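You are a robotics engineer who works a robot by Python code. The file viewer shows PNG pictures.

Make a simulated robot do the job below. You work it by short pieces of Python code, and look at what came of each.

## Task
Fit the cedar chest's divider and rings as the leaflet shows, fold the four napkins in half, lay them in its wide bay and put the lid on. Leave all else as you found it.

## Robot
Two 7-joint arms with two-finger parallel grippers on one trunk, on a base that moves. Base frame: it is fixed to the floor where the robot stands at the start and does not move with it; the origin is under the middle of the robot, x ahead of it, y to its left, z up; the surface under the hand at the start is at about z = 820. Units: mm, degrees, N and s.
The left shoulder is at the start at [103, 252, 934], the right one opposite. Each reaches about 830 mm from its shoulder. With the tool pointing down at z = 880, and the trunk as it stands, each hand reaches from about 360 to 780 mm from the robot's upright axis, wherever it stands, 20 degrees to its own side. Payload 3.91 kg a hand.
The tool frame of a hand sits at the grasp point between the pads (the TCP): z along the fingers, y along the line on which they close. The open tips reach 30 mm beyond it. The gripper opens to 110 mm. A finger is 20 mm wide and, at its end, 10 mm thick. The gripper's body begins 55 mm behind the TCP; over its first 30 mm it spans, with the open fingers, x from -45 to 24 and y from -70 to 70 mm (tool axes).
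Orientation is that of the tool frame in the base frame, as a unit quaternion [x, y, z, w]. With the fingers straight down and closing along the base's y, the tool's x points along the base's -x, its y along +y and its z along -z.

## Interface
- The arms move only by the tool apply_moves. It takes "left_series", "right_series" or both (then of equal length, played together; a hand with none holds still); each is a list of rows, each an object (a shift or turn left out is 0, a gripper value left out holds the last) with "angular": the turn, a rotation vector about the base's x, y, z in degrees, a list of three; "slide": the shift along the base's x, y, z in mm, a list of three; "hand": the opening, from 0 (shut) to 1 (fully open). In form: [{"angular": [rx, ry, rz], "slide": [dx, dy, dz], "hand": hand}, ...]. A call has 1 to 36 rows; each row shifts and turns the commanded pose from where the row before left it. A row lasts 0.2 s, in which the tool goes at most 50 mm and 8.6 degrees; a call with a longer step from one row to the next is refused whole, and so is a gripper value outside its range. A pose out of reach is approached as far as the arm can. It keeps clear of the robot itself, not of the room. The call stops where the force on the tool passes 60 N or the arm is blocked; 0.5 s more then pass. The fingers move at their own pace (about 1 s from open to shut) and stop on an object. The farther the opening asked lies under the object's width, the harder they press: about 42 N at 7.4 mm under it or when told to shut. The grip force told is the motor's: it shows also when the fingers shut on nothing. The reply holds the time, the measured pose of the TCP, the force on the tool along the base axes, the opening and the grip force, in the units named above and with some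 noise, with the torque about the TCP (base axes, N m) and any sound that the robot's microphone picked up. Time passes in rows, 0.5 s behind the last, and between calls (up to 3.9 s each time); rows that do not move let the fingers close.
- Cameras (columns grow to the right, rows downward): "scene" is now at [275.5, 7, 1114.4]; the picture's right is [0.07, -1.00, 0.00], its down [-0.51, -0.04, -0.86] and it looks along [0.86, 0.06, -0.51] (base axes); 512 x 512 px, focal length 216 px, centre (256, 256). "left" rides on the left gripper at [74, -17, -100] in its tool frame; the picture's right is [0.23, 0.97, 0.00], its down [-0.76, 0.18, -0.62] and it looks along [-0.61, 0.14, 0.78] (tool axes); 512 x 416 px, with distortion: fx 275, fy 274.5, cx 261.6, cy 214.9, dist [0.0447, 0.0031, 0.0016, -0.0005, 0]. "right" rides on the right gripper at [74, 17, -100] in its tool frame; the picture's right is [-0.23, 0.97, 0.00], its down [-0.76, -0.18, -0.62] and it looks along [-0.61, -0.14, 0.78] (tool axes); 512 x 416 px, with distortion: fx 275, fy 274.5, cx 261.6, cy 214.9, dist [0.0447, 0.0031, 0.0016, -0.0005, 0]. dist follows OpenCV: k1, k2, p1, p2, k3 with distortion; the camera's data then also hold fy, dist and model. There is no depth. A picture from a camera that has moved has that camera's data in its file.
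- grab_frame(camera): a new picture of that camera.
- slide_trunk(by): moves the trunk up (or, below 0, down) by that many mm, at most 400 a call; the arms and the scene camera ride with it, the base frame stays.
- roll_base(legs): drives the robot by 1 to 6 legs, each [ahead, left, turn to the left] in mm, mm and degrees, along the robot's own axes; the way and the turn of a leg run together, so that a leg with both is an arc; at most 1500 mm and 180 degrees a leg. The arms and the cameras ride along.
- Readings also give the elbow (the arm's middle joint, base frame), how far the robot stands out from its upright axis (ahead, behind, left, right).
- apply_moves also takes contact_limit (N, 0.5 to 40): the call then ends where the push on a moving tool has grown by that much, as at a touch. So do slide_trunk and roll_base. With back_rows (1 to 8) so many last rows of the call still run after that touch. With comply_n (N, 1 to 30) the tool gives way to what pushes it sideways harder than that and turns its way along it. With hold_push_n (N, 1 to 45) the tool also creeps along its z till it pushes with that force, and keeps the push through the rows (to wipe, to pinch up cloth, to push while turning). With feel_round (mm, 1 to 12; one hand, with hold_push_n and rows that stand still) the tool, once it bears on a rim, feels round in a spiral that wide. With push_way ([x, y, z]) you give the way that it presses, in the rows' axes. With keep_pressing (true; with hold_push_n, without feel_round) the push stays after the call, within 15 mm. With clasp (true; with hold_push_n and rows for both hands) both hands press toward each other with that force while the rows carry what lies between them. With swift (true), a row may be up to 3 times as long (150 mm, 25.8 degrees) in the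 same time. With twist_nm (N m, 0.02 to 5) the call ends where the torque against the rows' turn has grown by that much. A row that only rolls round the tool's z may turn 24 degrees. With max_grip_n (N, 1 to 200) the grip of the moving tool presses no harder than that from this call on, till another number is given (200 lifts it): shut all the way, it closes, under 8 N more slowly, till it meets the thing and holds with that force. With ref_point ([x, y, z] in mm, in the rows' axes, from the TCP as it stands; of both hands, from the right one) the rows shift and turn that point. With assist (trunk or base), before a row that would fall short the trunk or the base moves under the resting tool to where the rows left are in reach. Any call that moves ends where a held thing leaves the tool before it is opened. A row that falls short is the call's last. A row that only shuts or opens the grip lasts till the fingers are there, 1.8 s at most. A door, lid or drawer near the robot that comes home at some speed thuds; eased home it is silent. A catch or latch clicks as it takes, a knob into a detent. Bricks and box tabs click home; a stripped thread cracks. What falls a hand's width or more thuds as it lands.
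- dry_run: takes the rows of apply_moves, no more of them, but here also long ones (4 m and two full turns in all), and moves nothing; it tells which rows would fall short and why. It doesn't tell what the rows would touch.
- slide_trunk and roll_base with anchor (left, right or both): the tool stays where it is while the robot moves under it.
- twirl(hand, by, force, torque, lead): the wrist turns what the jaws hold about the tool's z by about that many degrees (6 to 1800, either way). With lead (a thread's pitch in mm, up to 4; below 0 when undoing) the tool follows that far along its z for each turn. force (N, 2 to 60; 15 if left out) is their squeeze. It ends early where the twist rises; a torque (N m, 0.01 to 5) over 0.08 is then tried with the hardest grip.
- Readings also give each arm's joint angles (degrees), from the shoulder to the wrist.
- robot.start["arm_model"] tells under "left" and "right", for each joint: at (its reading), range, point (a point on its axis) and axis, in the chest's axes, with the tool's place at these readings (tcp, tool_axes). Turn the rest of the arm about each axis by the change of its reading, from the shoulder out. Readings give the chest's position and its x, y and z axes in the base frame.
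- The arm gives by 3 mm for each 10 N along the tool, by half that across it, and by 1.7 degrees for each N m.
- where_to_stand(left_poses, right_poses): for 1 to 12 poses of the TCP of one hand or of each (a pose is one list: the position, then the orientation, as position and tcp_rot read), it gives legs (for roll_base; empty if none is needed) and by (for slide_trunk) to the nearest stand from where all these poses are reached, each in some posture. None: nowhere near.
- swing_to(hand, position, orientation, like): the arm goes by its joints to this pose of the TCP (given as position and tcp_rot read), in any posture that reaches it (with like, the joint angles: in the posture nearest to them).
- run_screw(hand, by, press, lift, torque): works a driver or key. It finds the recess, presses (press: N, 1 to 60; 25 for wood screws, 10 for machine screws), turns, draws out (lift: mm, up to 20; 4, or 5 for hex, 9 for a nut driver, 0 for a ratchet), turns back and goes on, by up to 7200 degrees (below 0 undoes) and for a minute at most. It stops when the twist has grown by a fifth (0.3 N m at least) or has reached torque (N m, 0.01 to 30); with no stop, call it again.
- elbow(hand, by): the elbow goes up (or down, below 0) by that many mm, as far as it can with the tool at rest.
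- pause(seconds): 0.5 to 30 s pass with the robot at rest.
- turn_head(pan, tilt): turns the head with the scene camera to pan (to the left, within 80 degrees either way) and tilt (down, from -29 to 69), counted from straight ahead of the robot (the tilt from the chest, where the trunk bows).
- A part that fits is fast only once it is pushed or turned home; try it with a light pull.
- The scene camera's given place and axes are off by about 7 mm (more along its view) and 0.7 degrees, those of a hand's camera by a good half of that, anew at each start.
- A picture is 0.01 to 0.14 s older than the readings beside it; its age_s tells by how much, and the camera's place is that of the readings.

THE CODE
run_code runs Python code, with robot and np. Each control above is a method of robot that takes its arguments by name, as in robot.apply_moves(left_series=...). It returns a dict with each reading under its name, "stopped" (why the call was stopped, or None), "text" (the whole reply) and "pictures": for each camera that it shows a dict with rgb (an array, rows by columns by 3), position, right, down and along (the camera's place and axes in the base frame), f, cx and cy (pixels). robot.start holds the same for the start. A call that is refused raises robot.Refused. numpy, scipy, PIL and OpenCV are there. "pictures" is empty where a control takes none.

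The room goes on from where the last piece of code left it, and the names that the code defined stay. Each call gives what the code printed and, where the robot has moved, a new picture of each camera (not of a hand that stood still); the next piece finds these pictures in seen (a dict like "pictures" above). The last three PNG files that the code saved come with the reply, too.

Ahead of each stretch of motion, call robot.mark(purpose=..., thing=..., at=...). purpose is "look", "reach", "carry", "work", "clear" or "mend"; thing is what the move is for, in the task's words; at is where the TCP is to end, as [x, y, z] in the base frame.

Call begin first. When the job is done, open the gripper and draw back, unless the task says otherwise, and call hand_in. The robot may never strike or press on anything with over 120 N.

Request:
begin()

```text
The code runs in /workdir/runs/start0.
clock: 0.0
left_position: [400.6, 418.4, 1071.5]
left_tcp_rot: [-0.003, 1.0, 0.001, -0.003]
left_wrist_force: [0.0, 0.0, 0.0]
left_torque: [0.0, 0.0, 0.0]
left_grip_width: 110.0
left_finger_force: 0.1
left_joint angles: [44.7, 136.4, 14.6, 96.1, 139.3, -101.0, 15.3]
left_elbow: [109.0, 476.0, 1181.9]
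right_position: [462.5, -10.6, 985.3]
right_tcp_rot: [0.003, 1.0, -0.001, 0.002]
right_wrist_force: [0.0, 0.0, 0.0]
right_torque: [0.0, 0.0, 0.0]
right_grip_width: 110.0
right_finger_force: 0.0
right_joint angles: [157.1, 13.3, -82.3, 90.0, -62.4, 103.1, -97.9]
right_elbow: [393.2, -299.9, 1092.1]
trunk travel left (down, up): [-194.0, 320.0]
robot x, y, heading: [-4.6, -0.4, -0.3]
stands out: [510.0, 320.0, 550.0, 360.0]
chest position: [87.3, -0.1, 947.1]
chest axes: [[0.7738, 0.0, -0.6334], [0.0, 1.0, 0.0], [0.6334, 0.0, 0.7738]]
head pan, tilt: [4.1, 30.5]
at 0 s; pictures: scene, right, left
```

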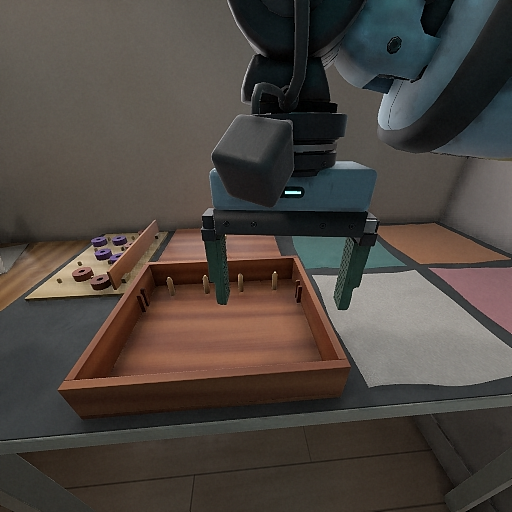

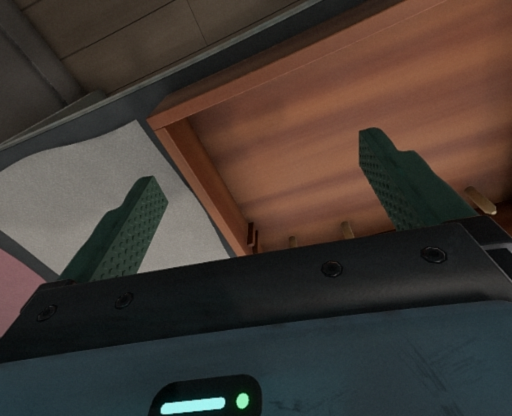

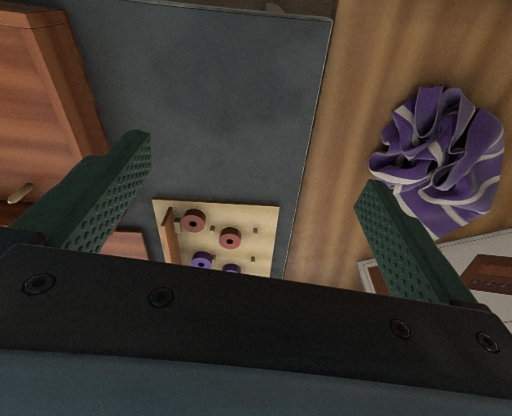

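```python
import numpy as np, cv2
from PIL import Image
print(robot.start.keys())
for k,v in robot.start['pictures'].items():
    print(k,{a:(b if a!='rgb' else b.shape) for a,b in v.items()})
print(robot.start['arm_model'])
def save(p,name,sc=2,box=None):
    im=p['rgb'] if isinstance(p,dict) else p
    if box: im=im[box[1]:box[3],box[0]:box[2]]
    Image.fromarray(im).resize((int(im.shape[1]*sc),int(im.shape[0]*sc)),Image.BICUBIC).save(name)
P0=robot.start['pictures']
save(P0['scene'],'s0.png',2.5)
save(P0['left'],'l0.png',2.5)
```

```text
dict_keys(['stopped', 'text', 'clock', 'left_position', 'left_tcp_rot', 'left_wrist_force', 'left_torque', 'left_grip_width', 'left_finger_force', 'left_joint angles', 'left_elbow', 'right_position', 'right_tcp_rot', 'right_wrist_force', 'right_torque', 'right_grip_width', 'right_finger_force', 'right_joint angles', 'right_elbow', 'trunk travel left (down, up)', 'robot x, y, heading', 'stands out', 'chest position', 'chest axes', 'head pan, tilt', 'pictures', 'arm_model'])
scene {'position': array([ 275.5,    7. , 1114.4]), 'right': array([ 0.0716, -0.9974,  0.    ]), 'down': array([-0.5062, -0.0364, -0.8617]), 'along': array([ 0.8594,  0.0617, -0.5075]), 'f': 215.8, 'cx': 256.0, 'cy': 256.0, 'age_s': 0.04, 'rgb': (512, 512, 3)}
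right {'position': array([ 388.9,    6.9, 1085.1]), 'right': array([ 2.329e-01,  9.725e-01, -7.000e-04]), 'down': array([ 0.7582, -0.1812,  0.6263]), 'along': array([ 0.609 , -0.1463, -0.7796]), 'f': 275.0, 'cx': 261.6, 'cy': 214.9, 'fy': 274.5, 'dist': array([ 0.0447,  0.0031,  0.0016, -0.0005,  0.    ]), 'model': 'radial', 'age_s': 0.036, 'rgb': (416, 512, 3)}
left {'position': array([ 327.1,  400.4, 1172.4]), 'right': array([-0.232 ,  0.9727,  0.0029]), 'down': array([0.7636, 0.1803, 0.6201]), 'along': array([ 0.6026,  0.1461, -0.7845]), 'f': 275.0, 'cx': 261.6, 'cy': 214.9, 'fy': 274.5, 'dist': array([ 0.0447,  0.0031,  0.0016, -0.0005,  0.    ]), 'model': 'radial', 'age_s': 0.026, 'rgb': (416, 512, 3)}
{'left': {'at': [44.69, 136.36, 14.57, 96.09, 139.25, -100.98, 15.28], 'range': [[-66.0, 170.0], [-23.0, 147.0], [-147.0, 147.0], [2.0, 144.0], [-164.0, 164.0], [-115.0, 115.0], [-172.0, 172.0]], 'point': [[20.0, 182.0, 0.0], [20.0, 252.0, 0.0], [-30.8, 320.9, 51.4], [-132.4, 476.2, 195.4], [-85.1, 471.2, 286.5], [43.7, 418.1, 442.1], [78.4, 418.2, 399.4]], 'axis': [[0.0, -1.0, 0.0], [0.711, 0.0, 0.7032], [0.5089, -0.6901, -0.5145], [0.6485, 0.7004, -0.298], [-0.6168, 0.2542, -0.7449], [-0.2002, -0.966, -0.1638], [-0.6298, -0.0012, 0.7767]], 'slides': [False, False, False, False, False, False, False], 'tcp': [163.4, 418.4, 294.5], 'tool_axes': [[-0.7767, -0.0051, -0.6298], [-0.0047, 1.0, -0.0022], [0.6298, 0.0012, -0.7767]]}, 'right': {'at': [157.12, 13.3, -82.25, 89.99, -62.45, 103.15, -97.92], 'range': [[-66.0, 170.0], [-23.0, 147.0], [-147.0, 147.0], [2.0, 144.0], [-164.0, 164.0], [-115.0, 115.0], [-172.0, 172.0]], 'point': [[20.0, -182.0, 0.0], [20.0, -252.0, 0.0], [57.8, -275.0, 89.5], [144.9, -299.6, 306.3], [152.7, -211.7, 359.0], [145.3, -10.3, 413.8], [180.3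, -10.4, 371.4]], 'axis': [[0.0, -1.0, 0.0], [0.9213, 0.0, -0.3888], [0.3784, -0.23, 0.8966], [-0.925, -0.1312, 0.3567], [-0.0355, 0.9643, 0.2626], [-0.7633, 0.1434, -0.6299], [0.6362, -0.0024, -0.7715]], 'slides': [False, False, False, False, False, False, False], 'tcp': [266.2, -10.8, 267.2], 'tool_axes': [[-0.7715, 0.0057, -0.6362], [0.0059, 1.0, 0.0018], [0.6362, -0.0024, -0.7715]]}}
at 0 s; pictures: s0.png, l0.png
```

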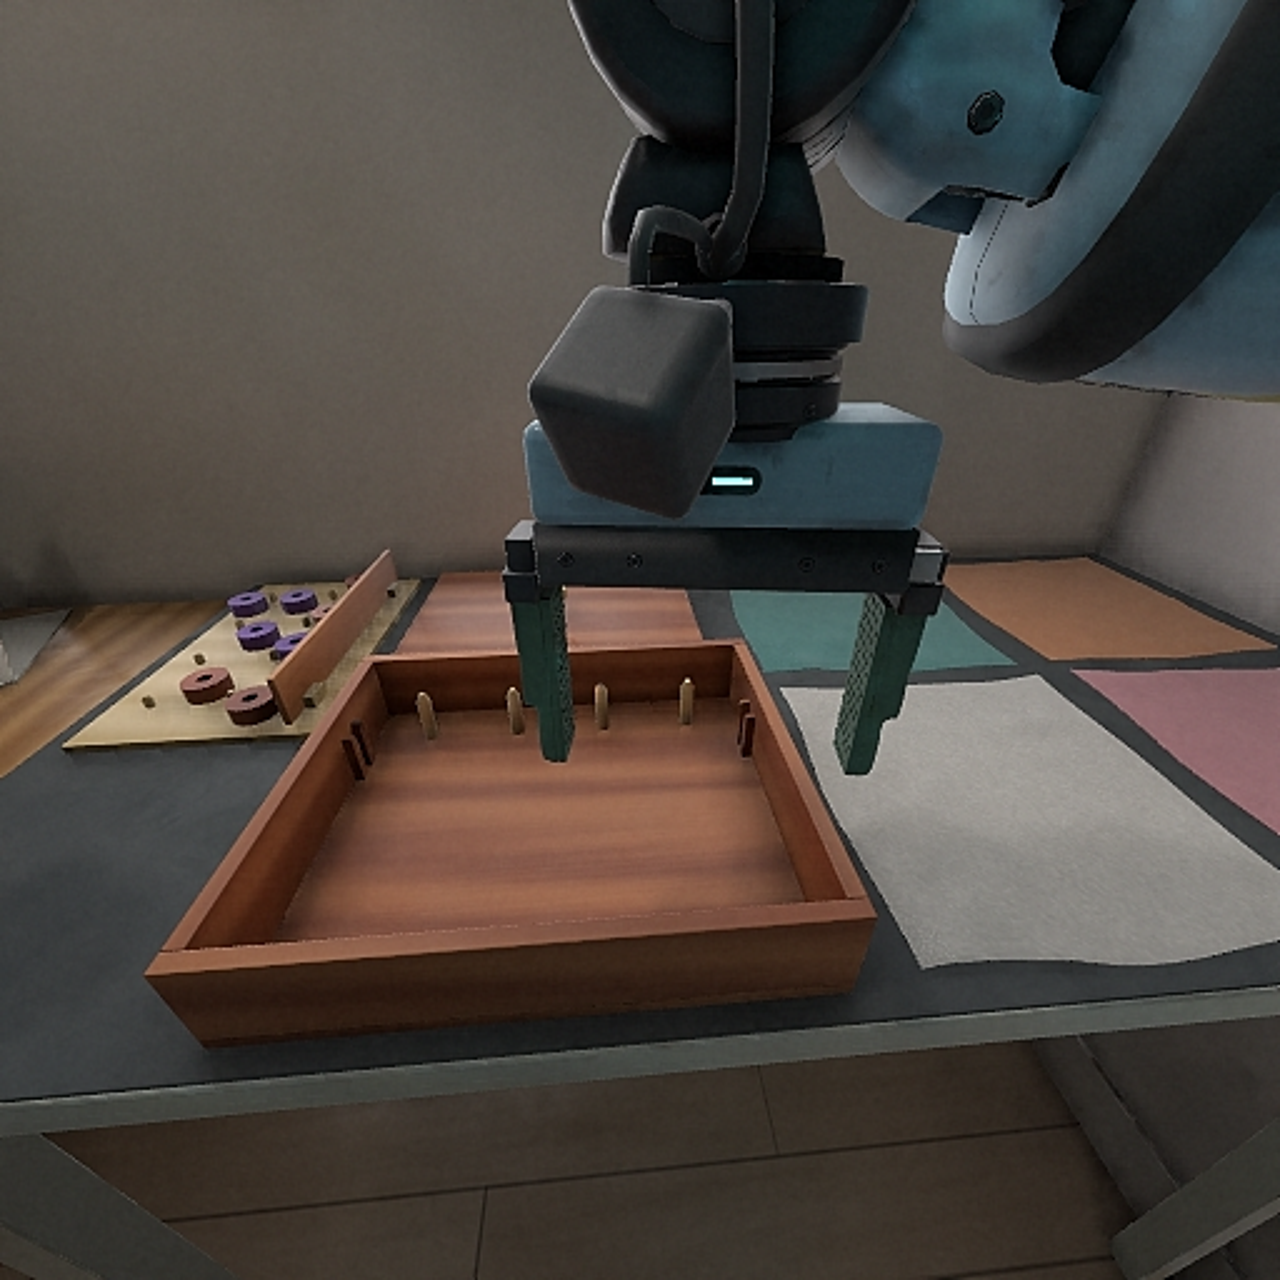

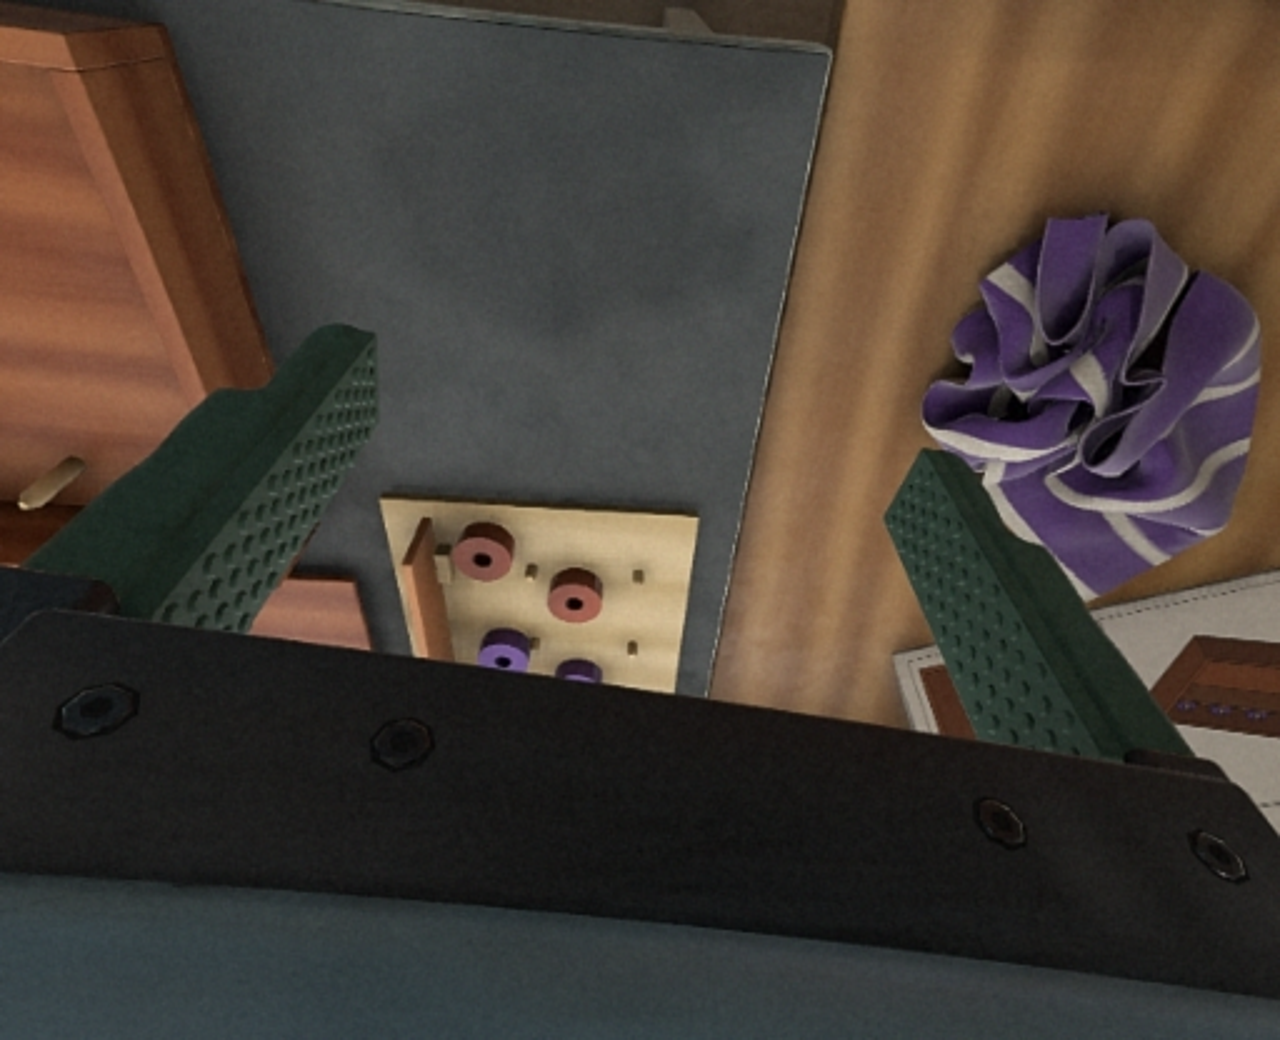

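```python
robot.mark(purpose="look",thing="leaflet",at=[400.6,418.4,1071.5])
r=robot.turn_head(pan=48,tilt=25)
print(r['text'])
p=robot.grab_frame(camera='scene')
print(p.keys())
S1=p['pictures']['scene']
save(S1,'s1.png',2.5)
```

```text
clock: 1.5
left_position: [400.6, 418.4, 1071.5]
left_tcp_rot: [-0.003, 1.0, 0.001, -0.003]
left_wrist_force: [0.0, -0.1, 0.0]
left_torque: [0.01, 0.0, 0.0]
left_grip_width: 110.0
left_finger_force: 0.2
left_joint angles: [44.7, 136.4, 14.6, 96.1, 139.3, -101.0, 15.3]
left_elbow: [109.0, 476.0, 1181.9]
right_position: [462.5, -10.6, 985.2]
right_tcp_rot: [0.003, 1.0, -0.001, 0.002]
right_wrist_force: [0.1, 0.0, 0.0]
right_torque: [0.0, 0.01, 0.0]
right_grip_width: 110.0
right_finger_force: 0.0
right_joint angles: [157.1, 13.3, -82.3, 90.0, -62.4, 103.1, -97.9]
right_elbow: [393.2, -299.9, 1092.1]
trunk travel left (down, up): [-194.0, 320.0]
robot x, y, heading: [-4.6, -0.4, -0.3]
stands out: [510.0, 320.0, 550.0, 360.0]
chest position: [87.3, -0.1, 947.1]
chest axes: [[0.7738, 0.0, -0.6334], [0.0, 1.0, 0.0], [0.6334, 0.0, 0.7738]]
head pan, tilt: [48.1, 24.9]
dict_keys(['stopped', 'text', 'taken', 'pictures'])
at 2 s; pictures: scene, s1.png
```

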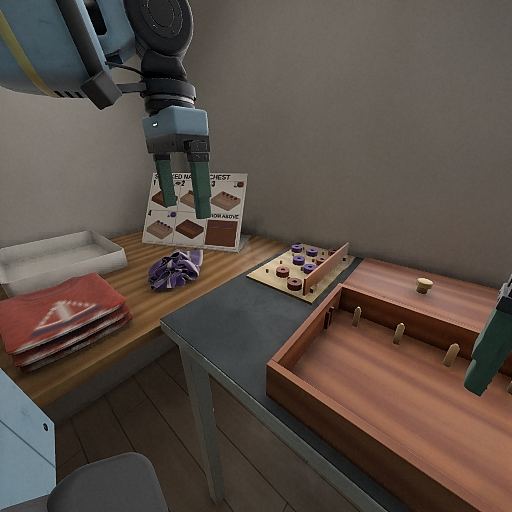

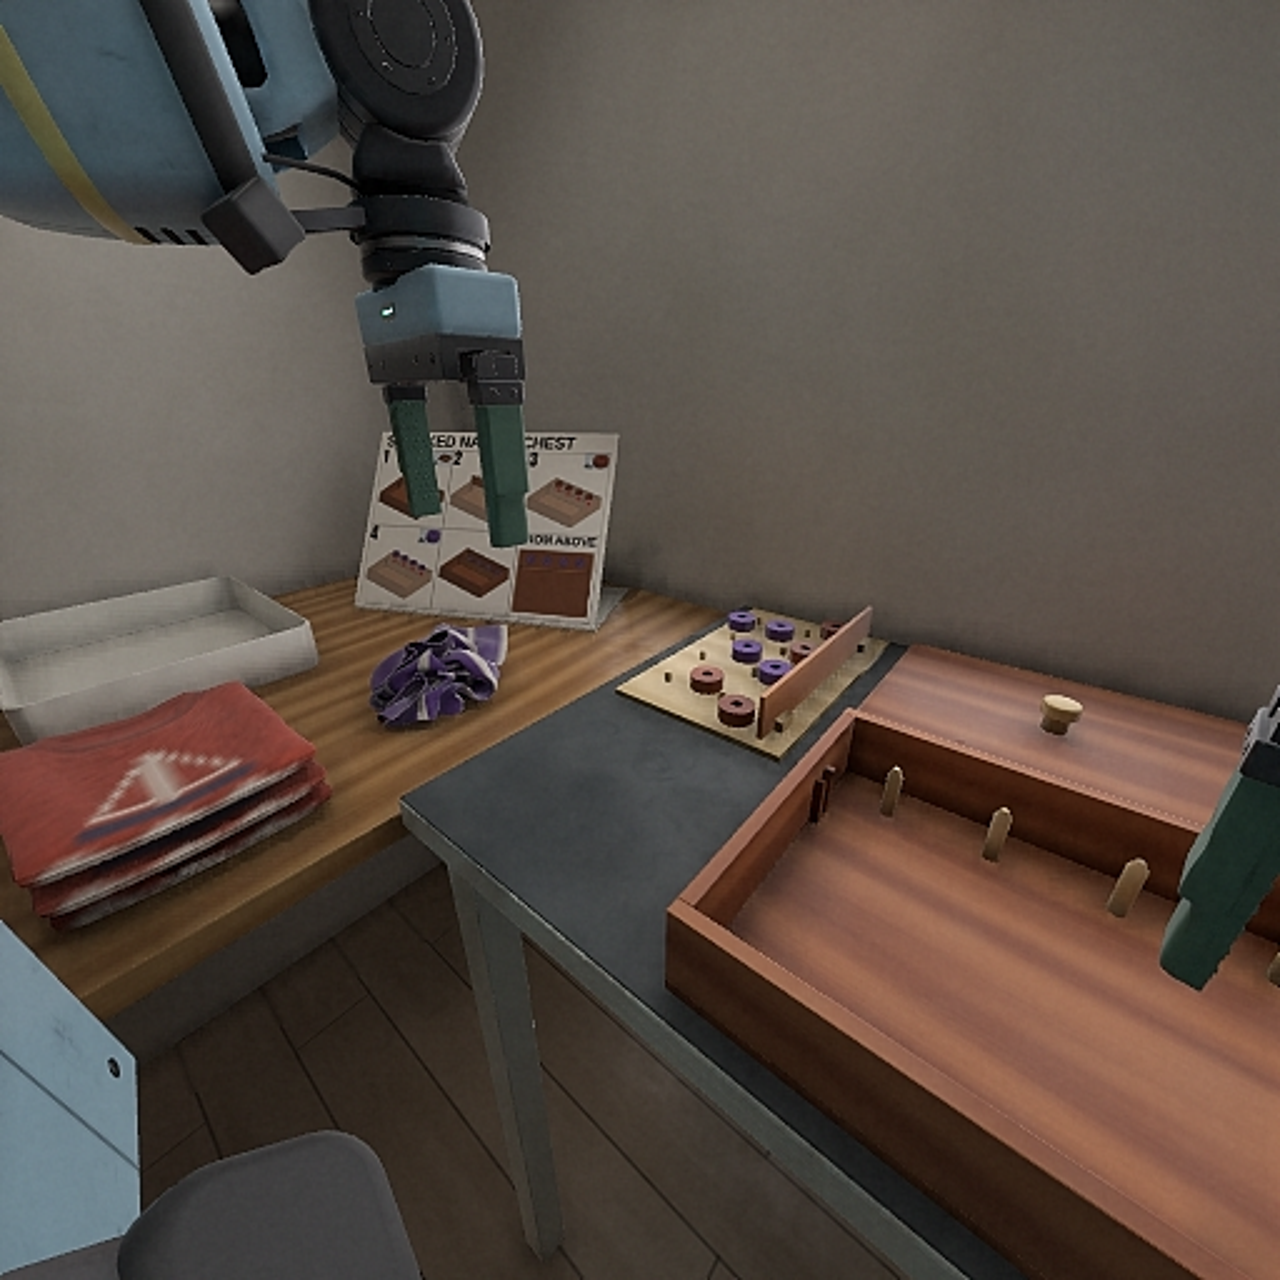

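```python
def grab(cam,n=6):
    ps=[robot.grab_frame(camera=cam)['pictures'][cam] for i in range(n)]
    p=dict(ps[-1]); p['rgb']=np.mean([q['rgb'].astype(float) for q in ps],0).round().astype(np.uint8)
    return p
S1=grab('scene',8)
save(S1,'a.png',9,(135,165,255,260))
save(S1,'b.png',9,(240,230,370,320))
def ray(p,u,v):
    if 'dist' in p:
        K=np.array([[p['f'],0,p['cx']],[0,p['fy'],p['cy']],[0,0,1]])
        x,y=cv2.undistortPoints(np.array([[[u,v]]],float),K,np.array(p['dist']))[0,0]
    else: x,y=(u-p['cx'])/p['f'],(v-p['cy'])/p['f']
    d=np.array(p['along'])+x*np.array(p['right'])+y*np.array(p['down'])
    return np.array(p['position'],float),d/np.linalg.norm(d)
def onz(p,u,v,z):
    o,d=ray(p,u,v); return o+d*(z-o[2])/d[2]
def proj(p,X):
    X=np.atleast_2d(np.array(X,float))-np.array(p['position'])
    c=np.stack([X@p['right'],X@p['down'],X@p['along']],1)
    if 'dist' in p:
        K=np.array([[p['f'],0,p['cx']],[0,p['fy'],p['cy']],[0,0,1]])
        return cv2.projectPoints(c,np.zeros(3),np.zeros(3),K,np.array(p['dist']))[0][:,0]
    return np.stack([p['cx']+p['f']*c[:,0]/c[:,2],p['cy']+p['f']*c[:,1]/c[:,2]],1)
def tri(obs):
    A=np.zeros((3,3));b=np.zeros(3)
    for p,u,v in obs:
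        o,d=ray(p,u,v);M=np.eye(3)-np.outer(d,d);A+=M;b+=M@o
    X=np.linalg.solve(A,b)
    return X,[np.round(proj(p,X)[0]-[u,v],1) for p,u,v in obs]
np.set_printoptions(precision=1,suppress=True)
print({k:v for k,v in S1.items() if k!='rgb'})
print(onz(S1,143,242,800),onz(S1,239,251,800))
```

```text
{'position': array([ 245. ,   74.1, 1123.9]), 'right': array([ 0.7, -0.7,  0. ]), 'down': array([-0.3, -0.3, -0.9]), 'along': array([ 0.6,  0.7, -0.4]), 'f': 215.8, 'cx': 256.0, 'cy': 256.0, 'age_s': 0.023}
[ 454.2 1007.   800. ] [692.6 668.1 800. ]
at 2 s; pictures: a.png, b.png
```

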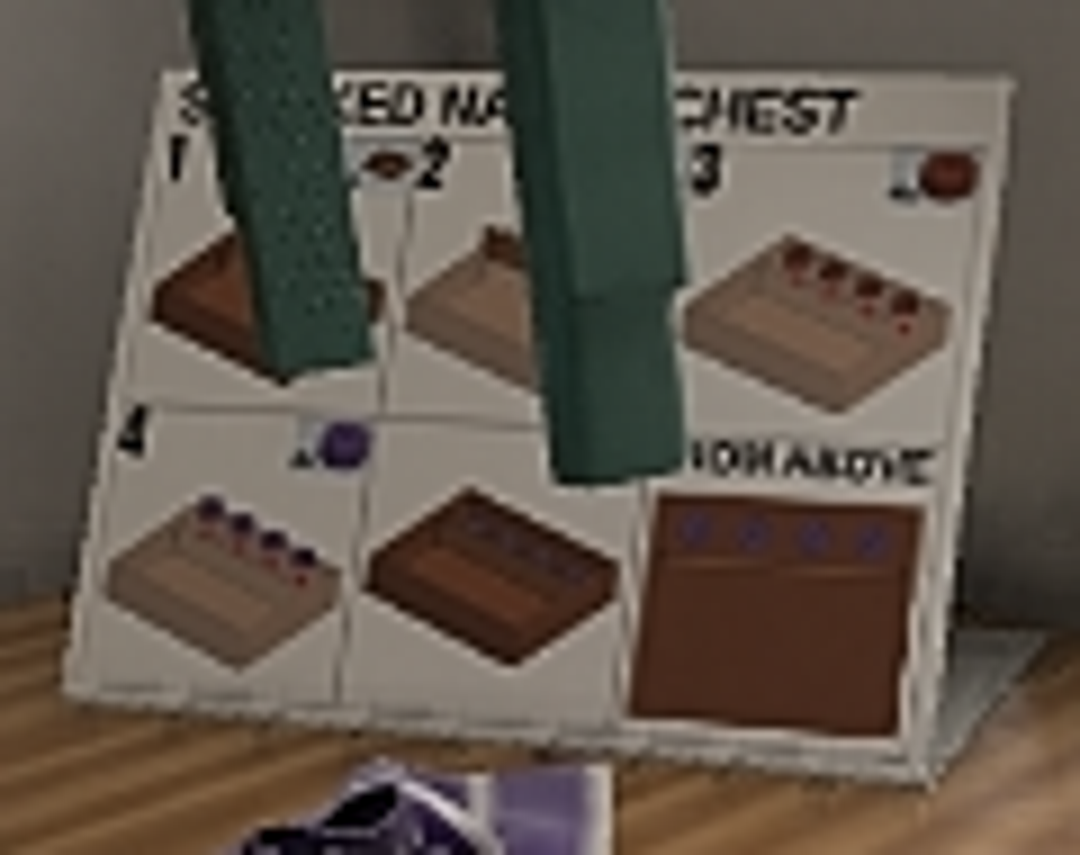

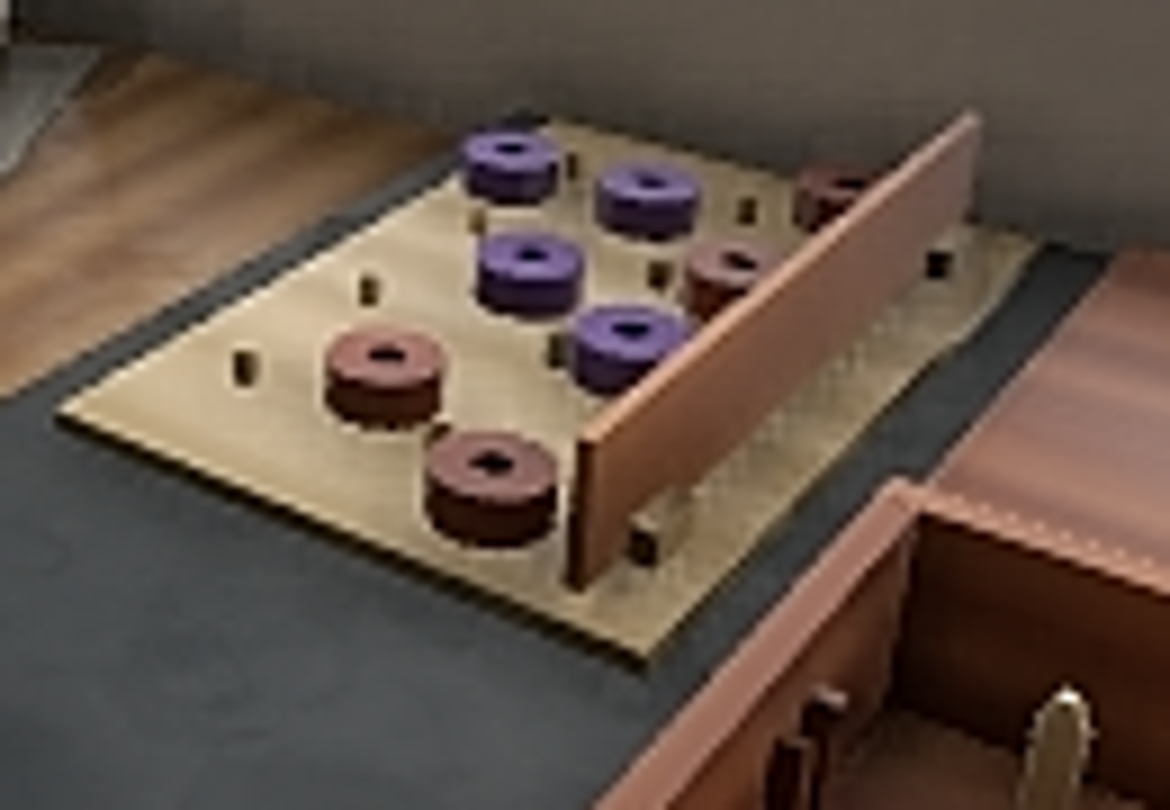

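```python
np.set_printoptions(precision=2,suppress=True)
S0=P0['scene'];L0=grab('left');R0=grab('right')
def sp(u,v,s=2.5,ox=0,oy=0): return (u+0.5)/s-0.5+ox,(v+0.5)/s-0.5+oy
print('NL top',tri([(S0,*sp(146,973)),(S1,*sp(668,908)),(L0,*sp(68,35))]))
print('NL bot',tri([(S0,*sp(205,1047)),(S1,*sp(666,986)),(L0,*sp(162,25))]))
print('FL top',tri([(S0,*sp(366,657)),(S1,*sp(851,708))]))
print('board NL',tri([(S0,*sp(62,746)),(S1,*sp(616,689)),(L0,*sp(698,517))]))
print('board NR',tri([(S1,*sp(779,756)),(L0,*sp(381,498))]))
print('ring1',tri([(S0,*sp(250,698)),(S1,*sp(736,703)),(L0,*sp(482,560))]))
print('ring2',tri([(S0,*sp(206,680)),(S1,*sp(707,673)),(L0,*sp(574,603))]))
print('div near top',tri([(S0,*sp(270,681)),(S1,*sp(762,697)),(L0,*sp(408,564))]))
print('peg1 tip',tri([(S0,*sp(422,692)),(S1,*sp(896,766)),(L0,*sp(22,505))]))
save(R0,'a.png',2.5)
save(S0,'b.png',6,(120,240,330,330))
save(S1,'c.png',6,(310,260,512,400))
```

```text
NL top (array([386.38, 215.96, 880.4 ]), [array([ 7.3, -1.8]), array([-2.9, -3.2]), array([-2.1, -4.1])])
NL bot (array([385.02, 214.25, 820.82]), [array([ 6.6, -2.3]), array([-2.7, -3.6]), array([-1.5, -4.5])])
FL top (array([576.96, 218.99, 916.5 ]), [array([-0.1, -0.6]), array([-0.1,  0.6])])
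board NL (array([572.42, 487.27, 822.37]), [array([ 3.4, -0.3]), array([-1.6, -0.9]), array([-0.5, -0.5])])
board NR (array([610.45, 291.92, 816.55]), [array([-0.5,  0.5]), array([-0.5,  0.9])])
ring1 (array([622.94, 359.74, 840.57]), [array([ 2.7, -0.7]), array([-2. , -0.6]), array([-0.5, -0.6])])
ring2 (array([649.38, 421.97, 838.61]), [array([ 2.3, -0.9]), array([-1.8, -0.1]), array([-0.5, -0.2])])
div near top (array([610.02, 322.27, 869.17]), [array([ 3. , -0.8]), array([-2.4, -0.6]), array([-0.7, -0.7])])
peg1 tip (array([563.2 , 173.75, 905.45]), [array([ 1. , -3.7]), array([ 2.3, -2.8]), array([ 6.1, -9.8])])
at 2 s; pictures: a.png, b.png, c.png
```

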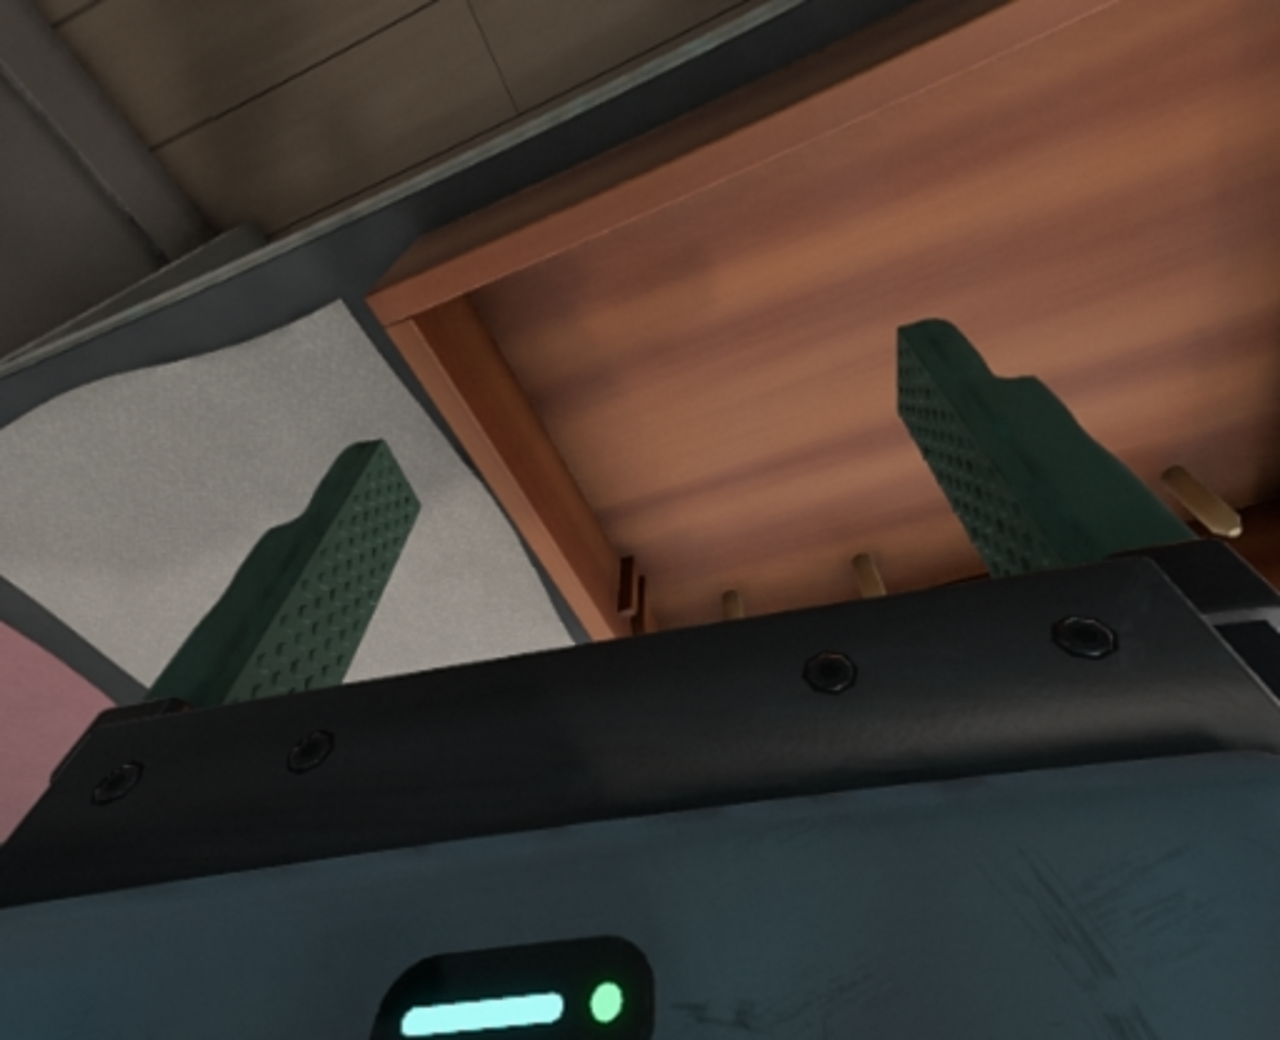

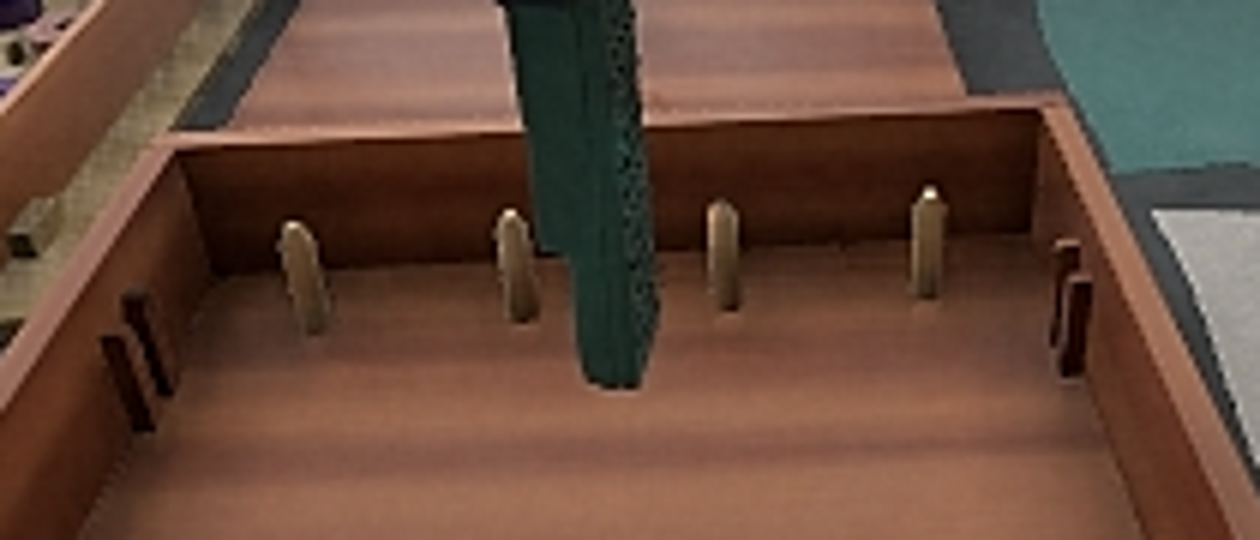

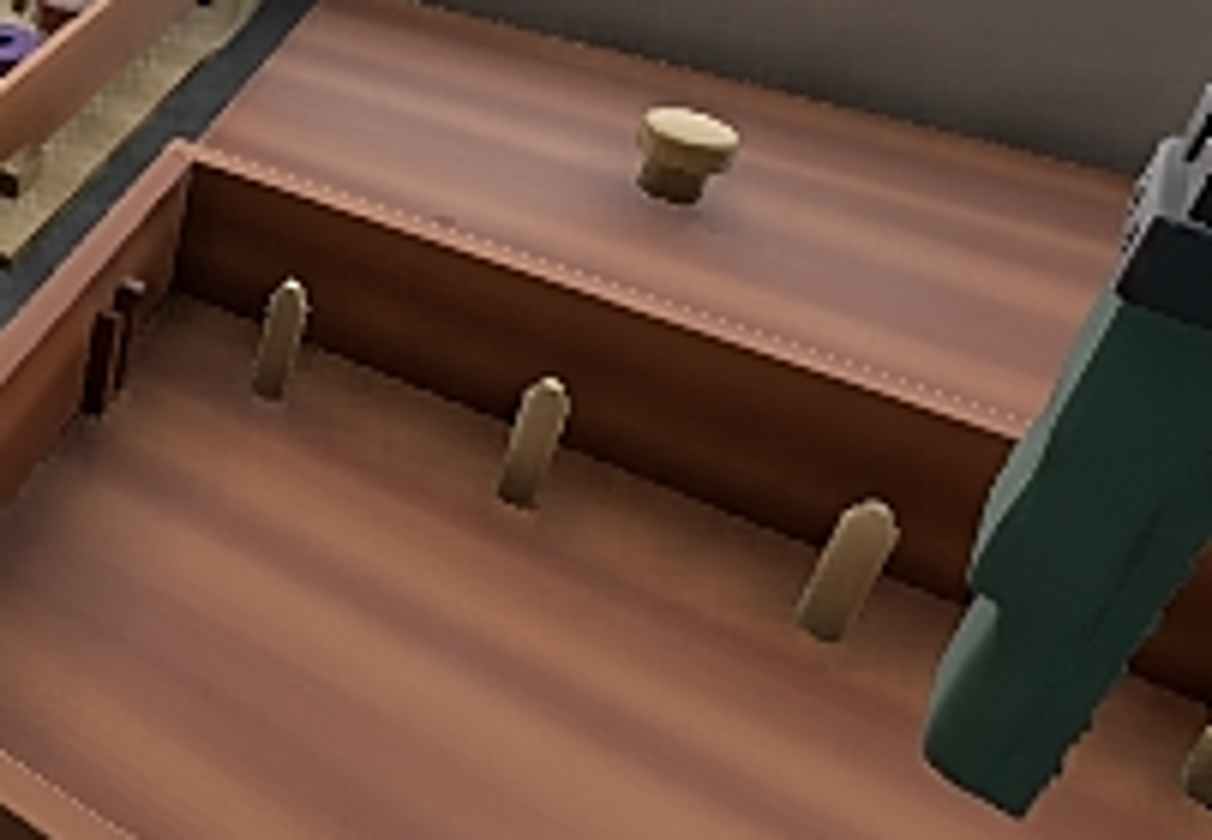

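```python
robot.mark(purpose="look",thing="napkins",at=[462.5,-10.6,985.2])
r=robot.turn_head(pan=-35,tilt=33)
S2=grab('scene')
print({k:v for k,v in S2.items() if k!='rgb'})
save(S2,'a.png',2.5)
```

```text
{'position': array([ 257. ,  -55.1, 1110.2]), 'right': array([-0.57, -0.82,  0.  ]), 'down': array([-0.45,  0.31, -0.84]), 'along': array([ 0.69, -0.48, -0.54]), 'f': 215.8, 'cx': 256.0, 'cy': 256.0, 'age_s': 0.035}
at 3 s; pictures: scene, a.png
```

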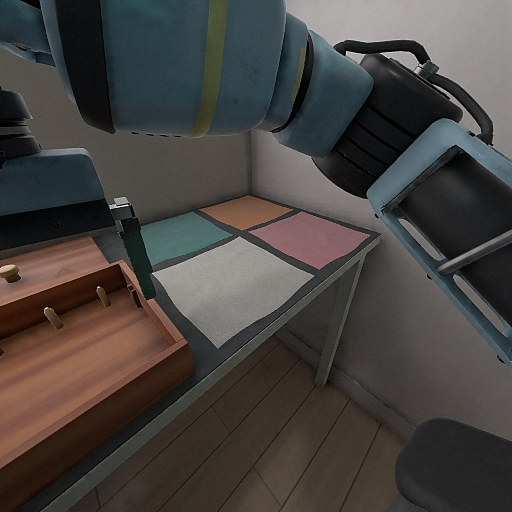

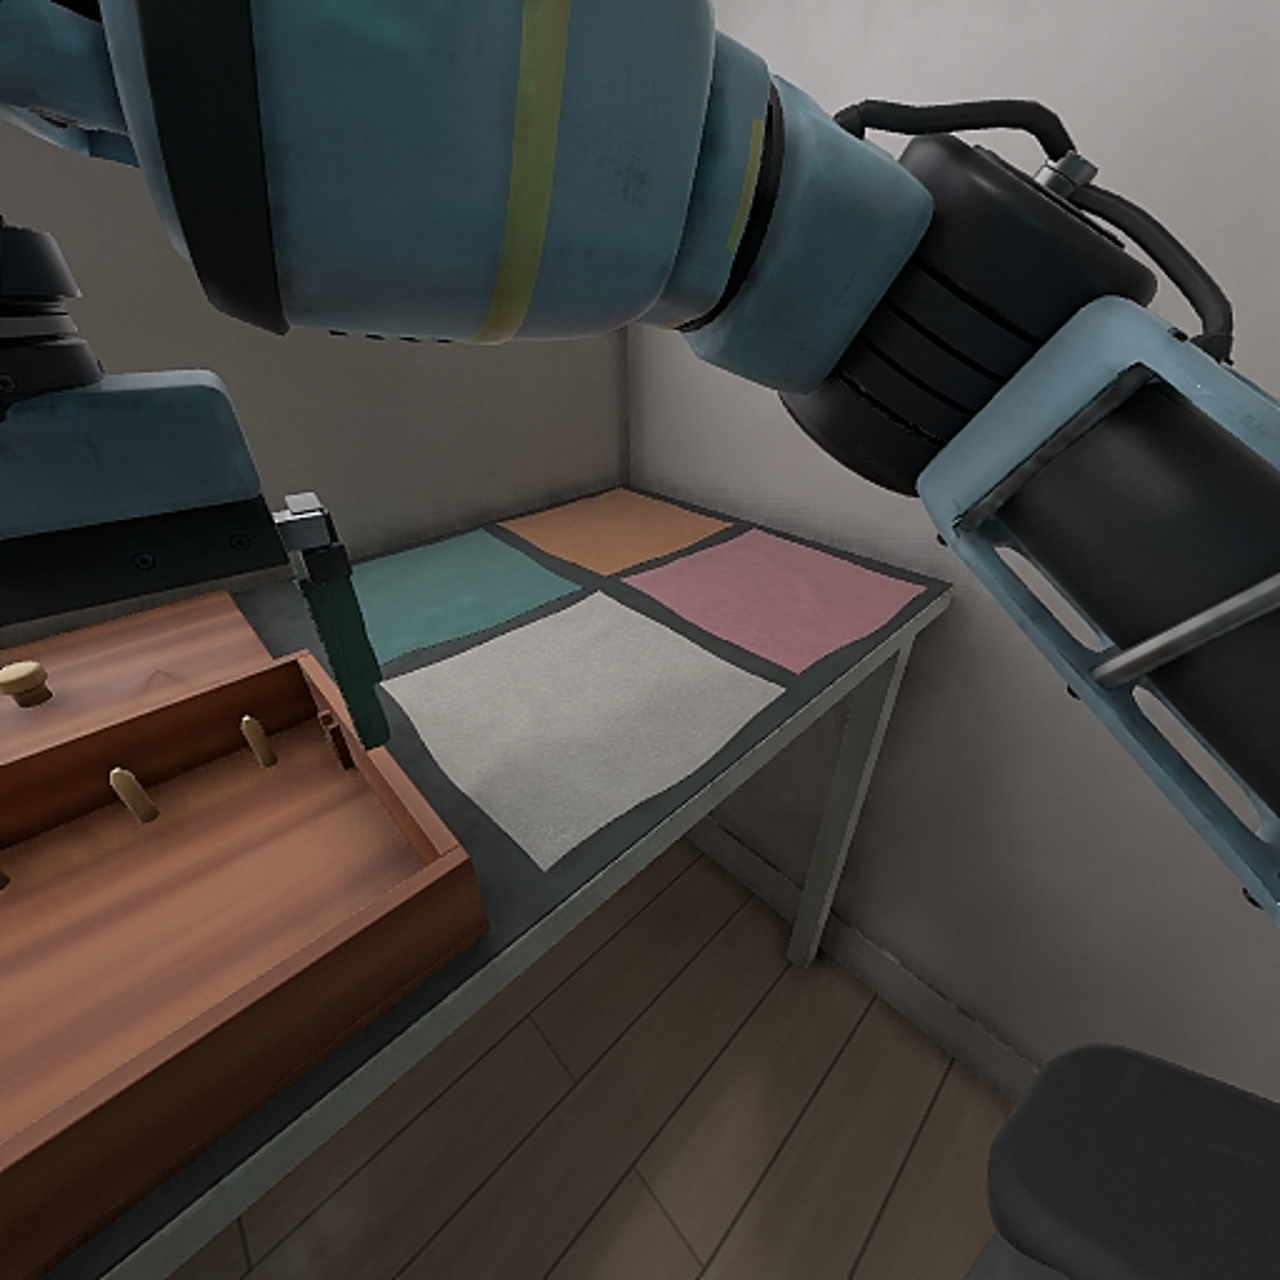

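```python
def ortho(p,z,x0,x1,y0,y1,res=1.0,grid=50,name=None):
    # picture: up = +x, left = +y
    xs=np.arange(x1,x0,-res);ys=np.arange(y1,y0,-res)
    X,Y=np.meshgrid(xs,ys,indexing='ij')
    P=np.stack([X.ravel(),Y.ravel(),np.full(X.size,z)],1)-np.array(p['position'])
    c=np.stack([P@p['right'],P@p['down'],P@p['along']],1)
    x=c[:,0]/c[:,2];y=c[:,1]/c[:,2]
    if 'dist' in p:
        k1,k2,p1,p2,k3=p['dist'];r2=x*x+y*y;f=1+k1*r2+k2*r2*r2
        x,y=x*f+2*p1*x*y+p2*(r2+2*x*x),y*f+p1*(r2+2*y*y)+2*p2*x*y
    u=p['cx']+p['f']*x;v=p['cy']+p.get('fy',p['f'])*y
    u[c[:,2]<1]=-10
    im=cv2.remap(p['rgb'],u.reshape(X.shape).astype(np.float32),v.reshape(X.shape).astype(np.float32),cv2.INTER_CUBIC)
    im=np.ascontiguousarray(im)
    if grid:
        ov=im.copy()
        for gx in np.arange(np.ceil(x0/grid)*grid,x1,grid):
            r=int(round((x1-gx)/res));cv2.line(ov,(0,r),(im.shape[1],r),(0,255,255),1);cv2.putText(im,str(int(gx)),(2,r-2),0,0.4,(255,255,0),1);cv2.putText(ov,str(int(gx)),(2,r-2),0,0.4,(255,255,0),1)
        for gy in np.arange(np.ceil(y0/grid)*grid,y1,grid):
            c_=int(round((y1-gy)/res));cv2.line(ov,(c_,0),(c_,im.shape[0]),(0,255,255),1);cv2.putText(im,str(int(gy)),(c_+2,12),0,0.4,(255,255,0),1);cv2.putText(ov,str(int(gy)),(c_+2,12),0,0.4,(255,255,0),1)
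        im=cv2.addWeighted(im,0.75,ov,0.25,0)
    if name: Image.fromarray(im).save(name)
    return im
ortho(S0,820,300,1100,-850,600,1.0,name='a.png')
ortho(S1,820,300,1100,-350,1100,1.0,name='b.png')
ortho(S2,820,300,1100,-950,300,1.0,name='c.png');
```

```text
at 3 s; pictures: a.png, b.png, c.png
```

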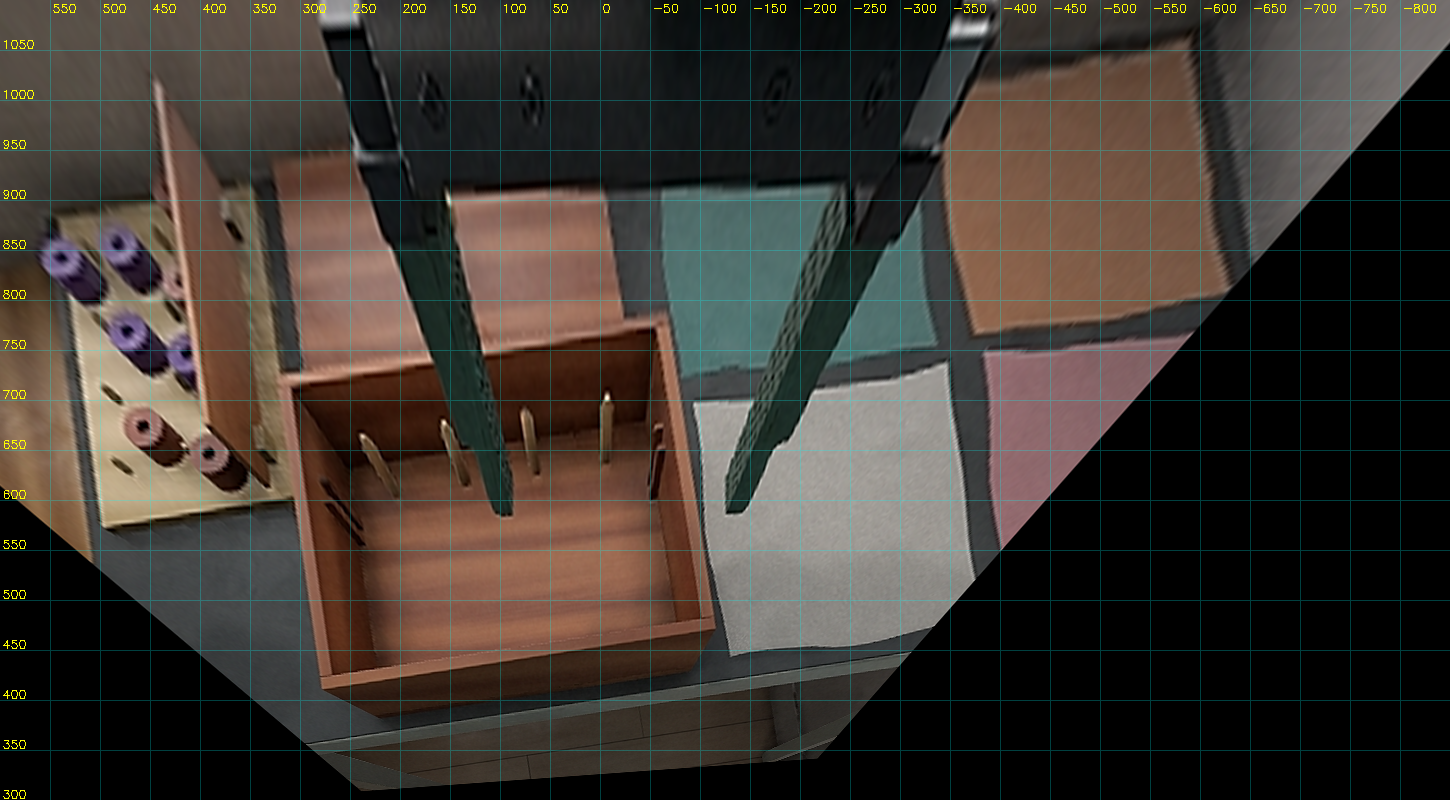

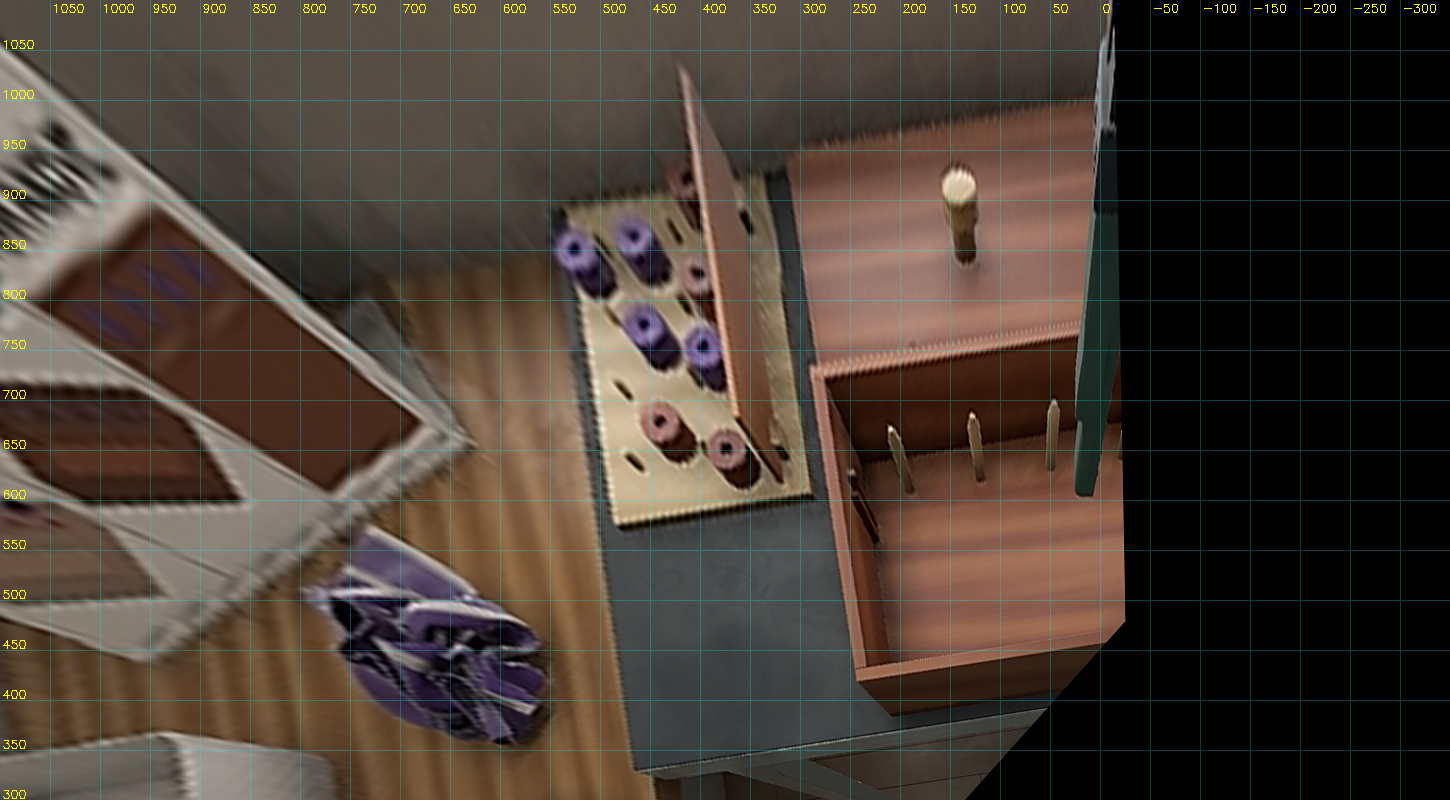

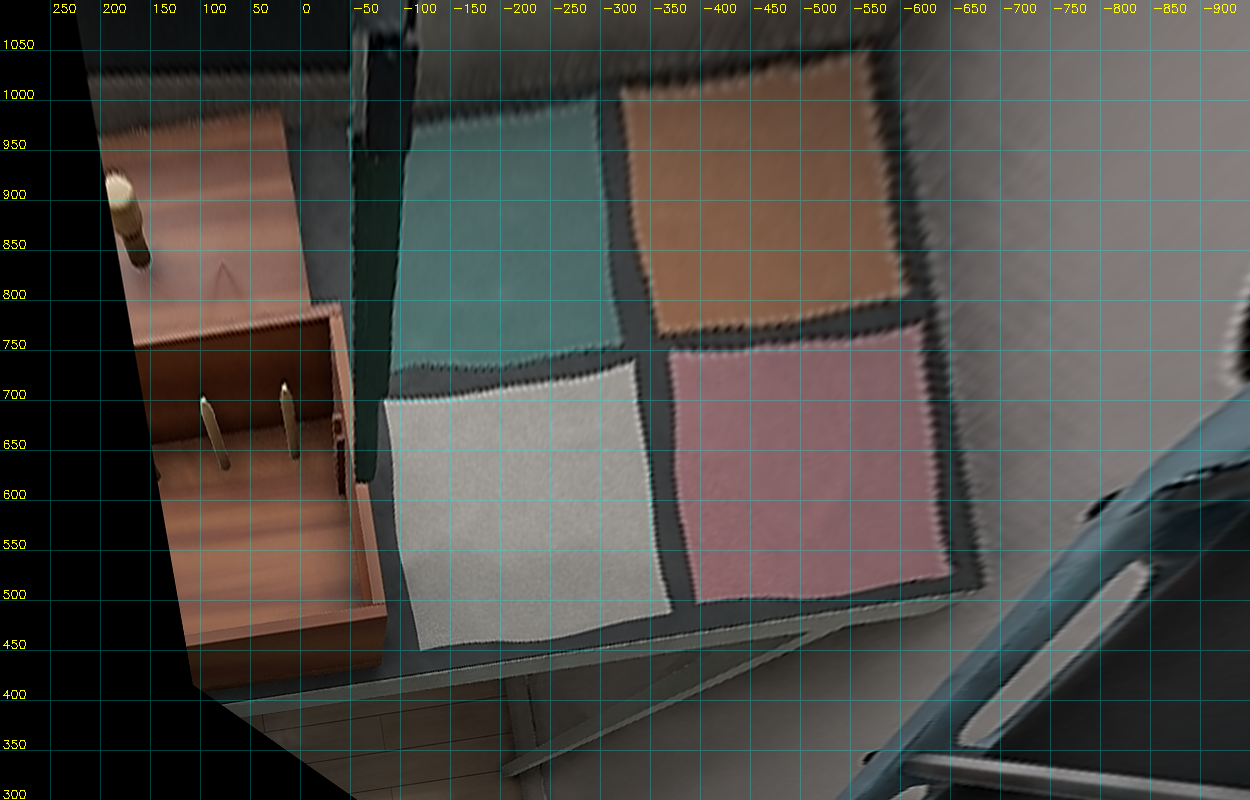

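```python
def crop(p,box,sc=8,name=None,pts=None,gain=1.0,step=10):
    im=p['rgb'][box[1]:box[3],box[0]:box[2]].astype(float)
    im=np.clip(255*(im*gain/255)**0.85,0,255).astype(np.uint8)
    im=cv2.resize(im,None,fx=sc,fy=sc,interpolation=cv2.INTER_CUBIC)
    for u in range(int(np.ceil(box[0]/step)*step),box[2],step):
        c=int((u-box[0]+0.5)*sc);cv2.line(im,(c,0),(c,8),(255,255,0),1);cv2.putText(im,str(u),(c-12,20),0,0.38,(255,255,0),1)
    for v in range(int(np.ceil(box[1]/step)*step),box[3],step):
        r=int((v-box[1]+0.5)*sc);cv2.line(im,(0,r),(8,r),(255,255,0),1);cv2.putText(im,str(v),(10,r+4),0,0.38,(255,255,0),1)
    if pts is not None:
        for u,v in pts:
            c=(int((u-box[0]+0.5)*sc),int((v-box[1]+0.5)*sc));cv2.drawMarker(im,c,(0,255,0),cv2.MARKER_CROSS,9,1)
    if name: Image.fromarray(im).save(name)
    return im
crop(S2,(0,180,260,400),5,'a.png',gain=1.3)
crop(S2,(230,180,430,450),4,'b.png',gain=1.6)
crop(S0,(250,200,512,410),5,'c.png',gain=1.2);
```

```text
at 3 s; pictures: a.png, b.png, c.png
```

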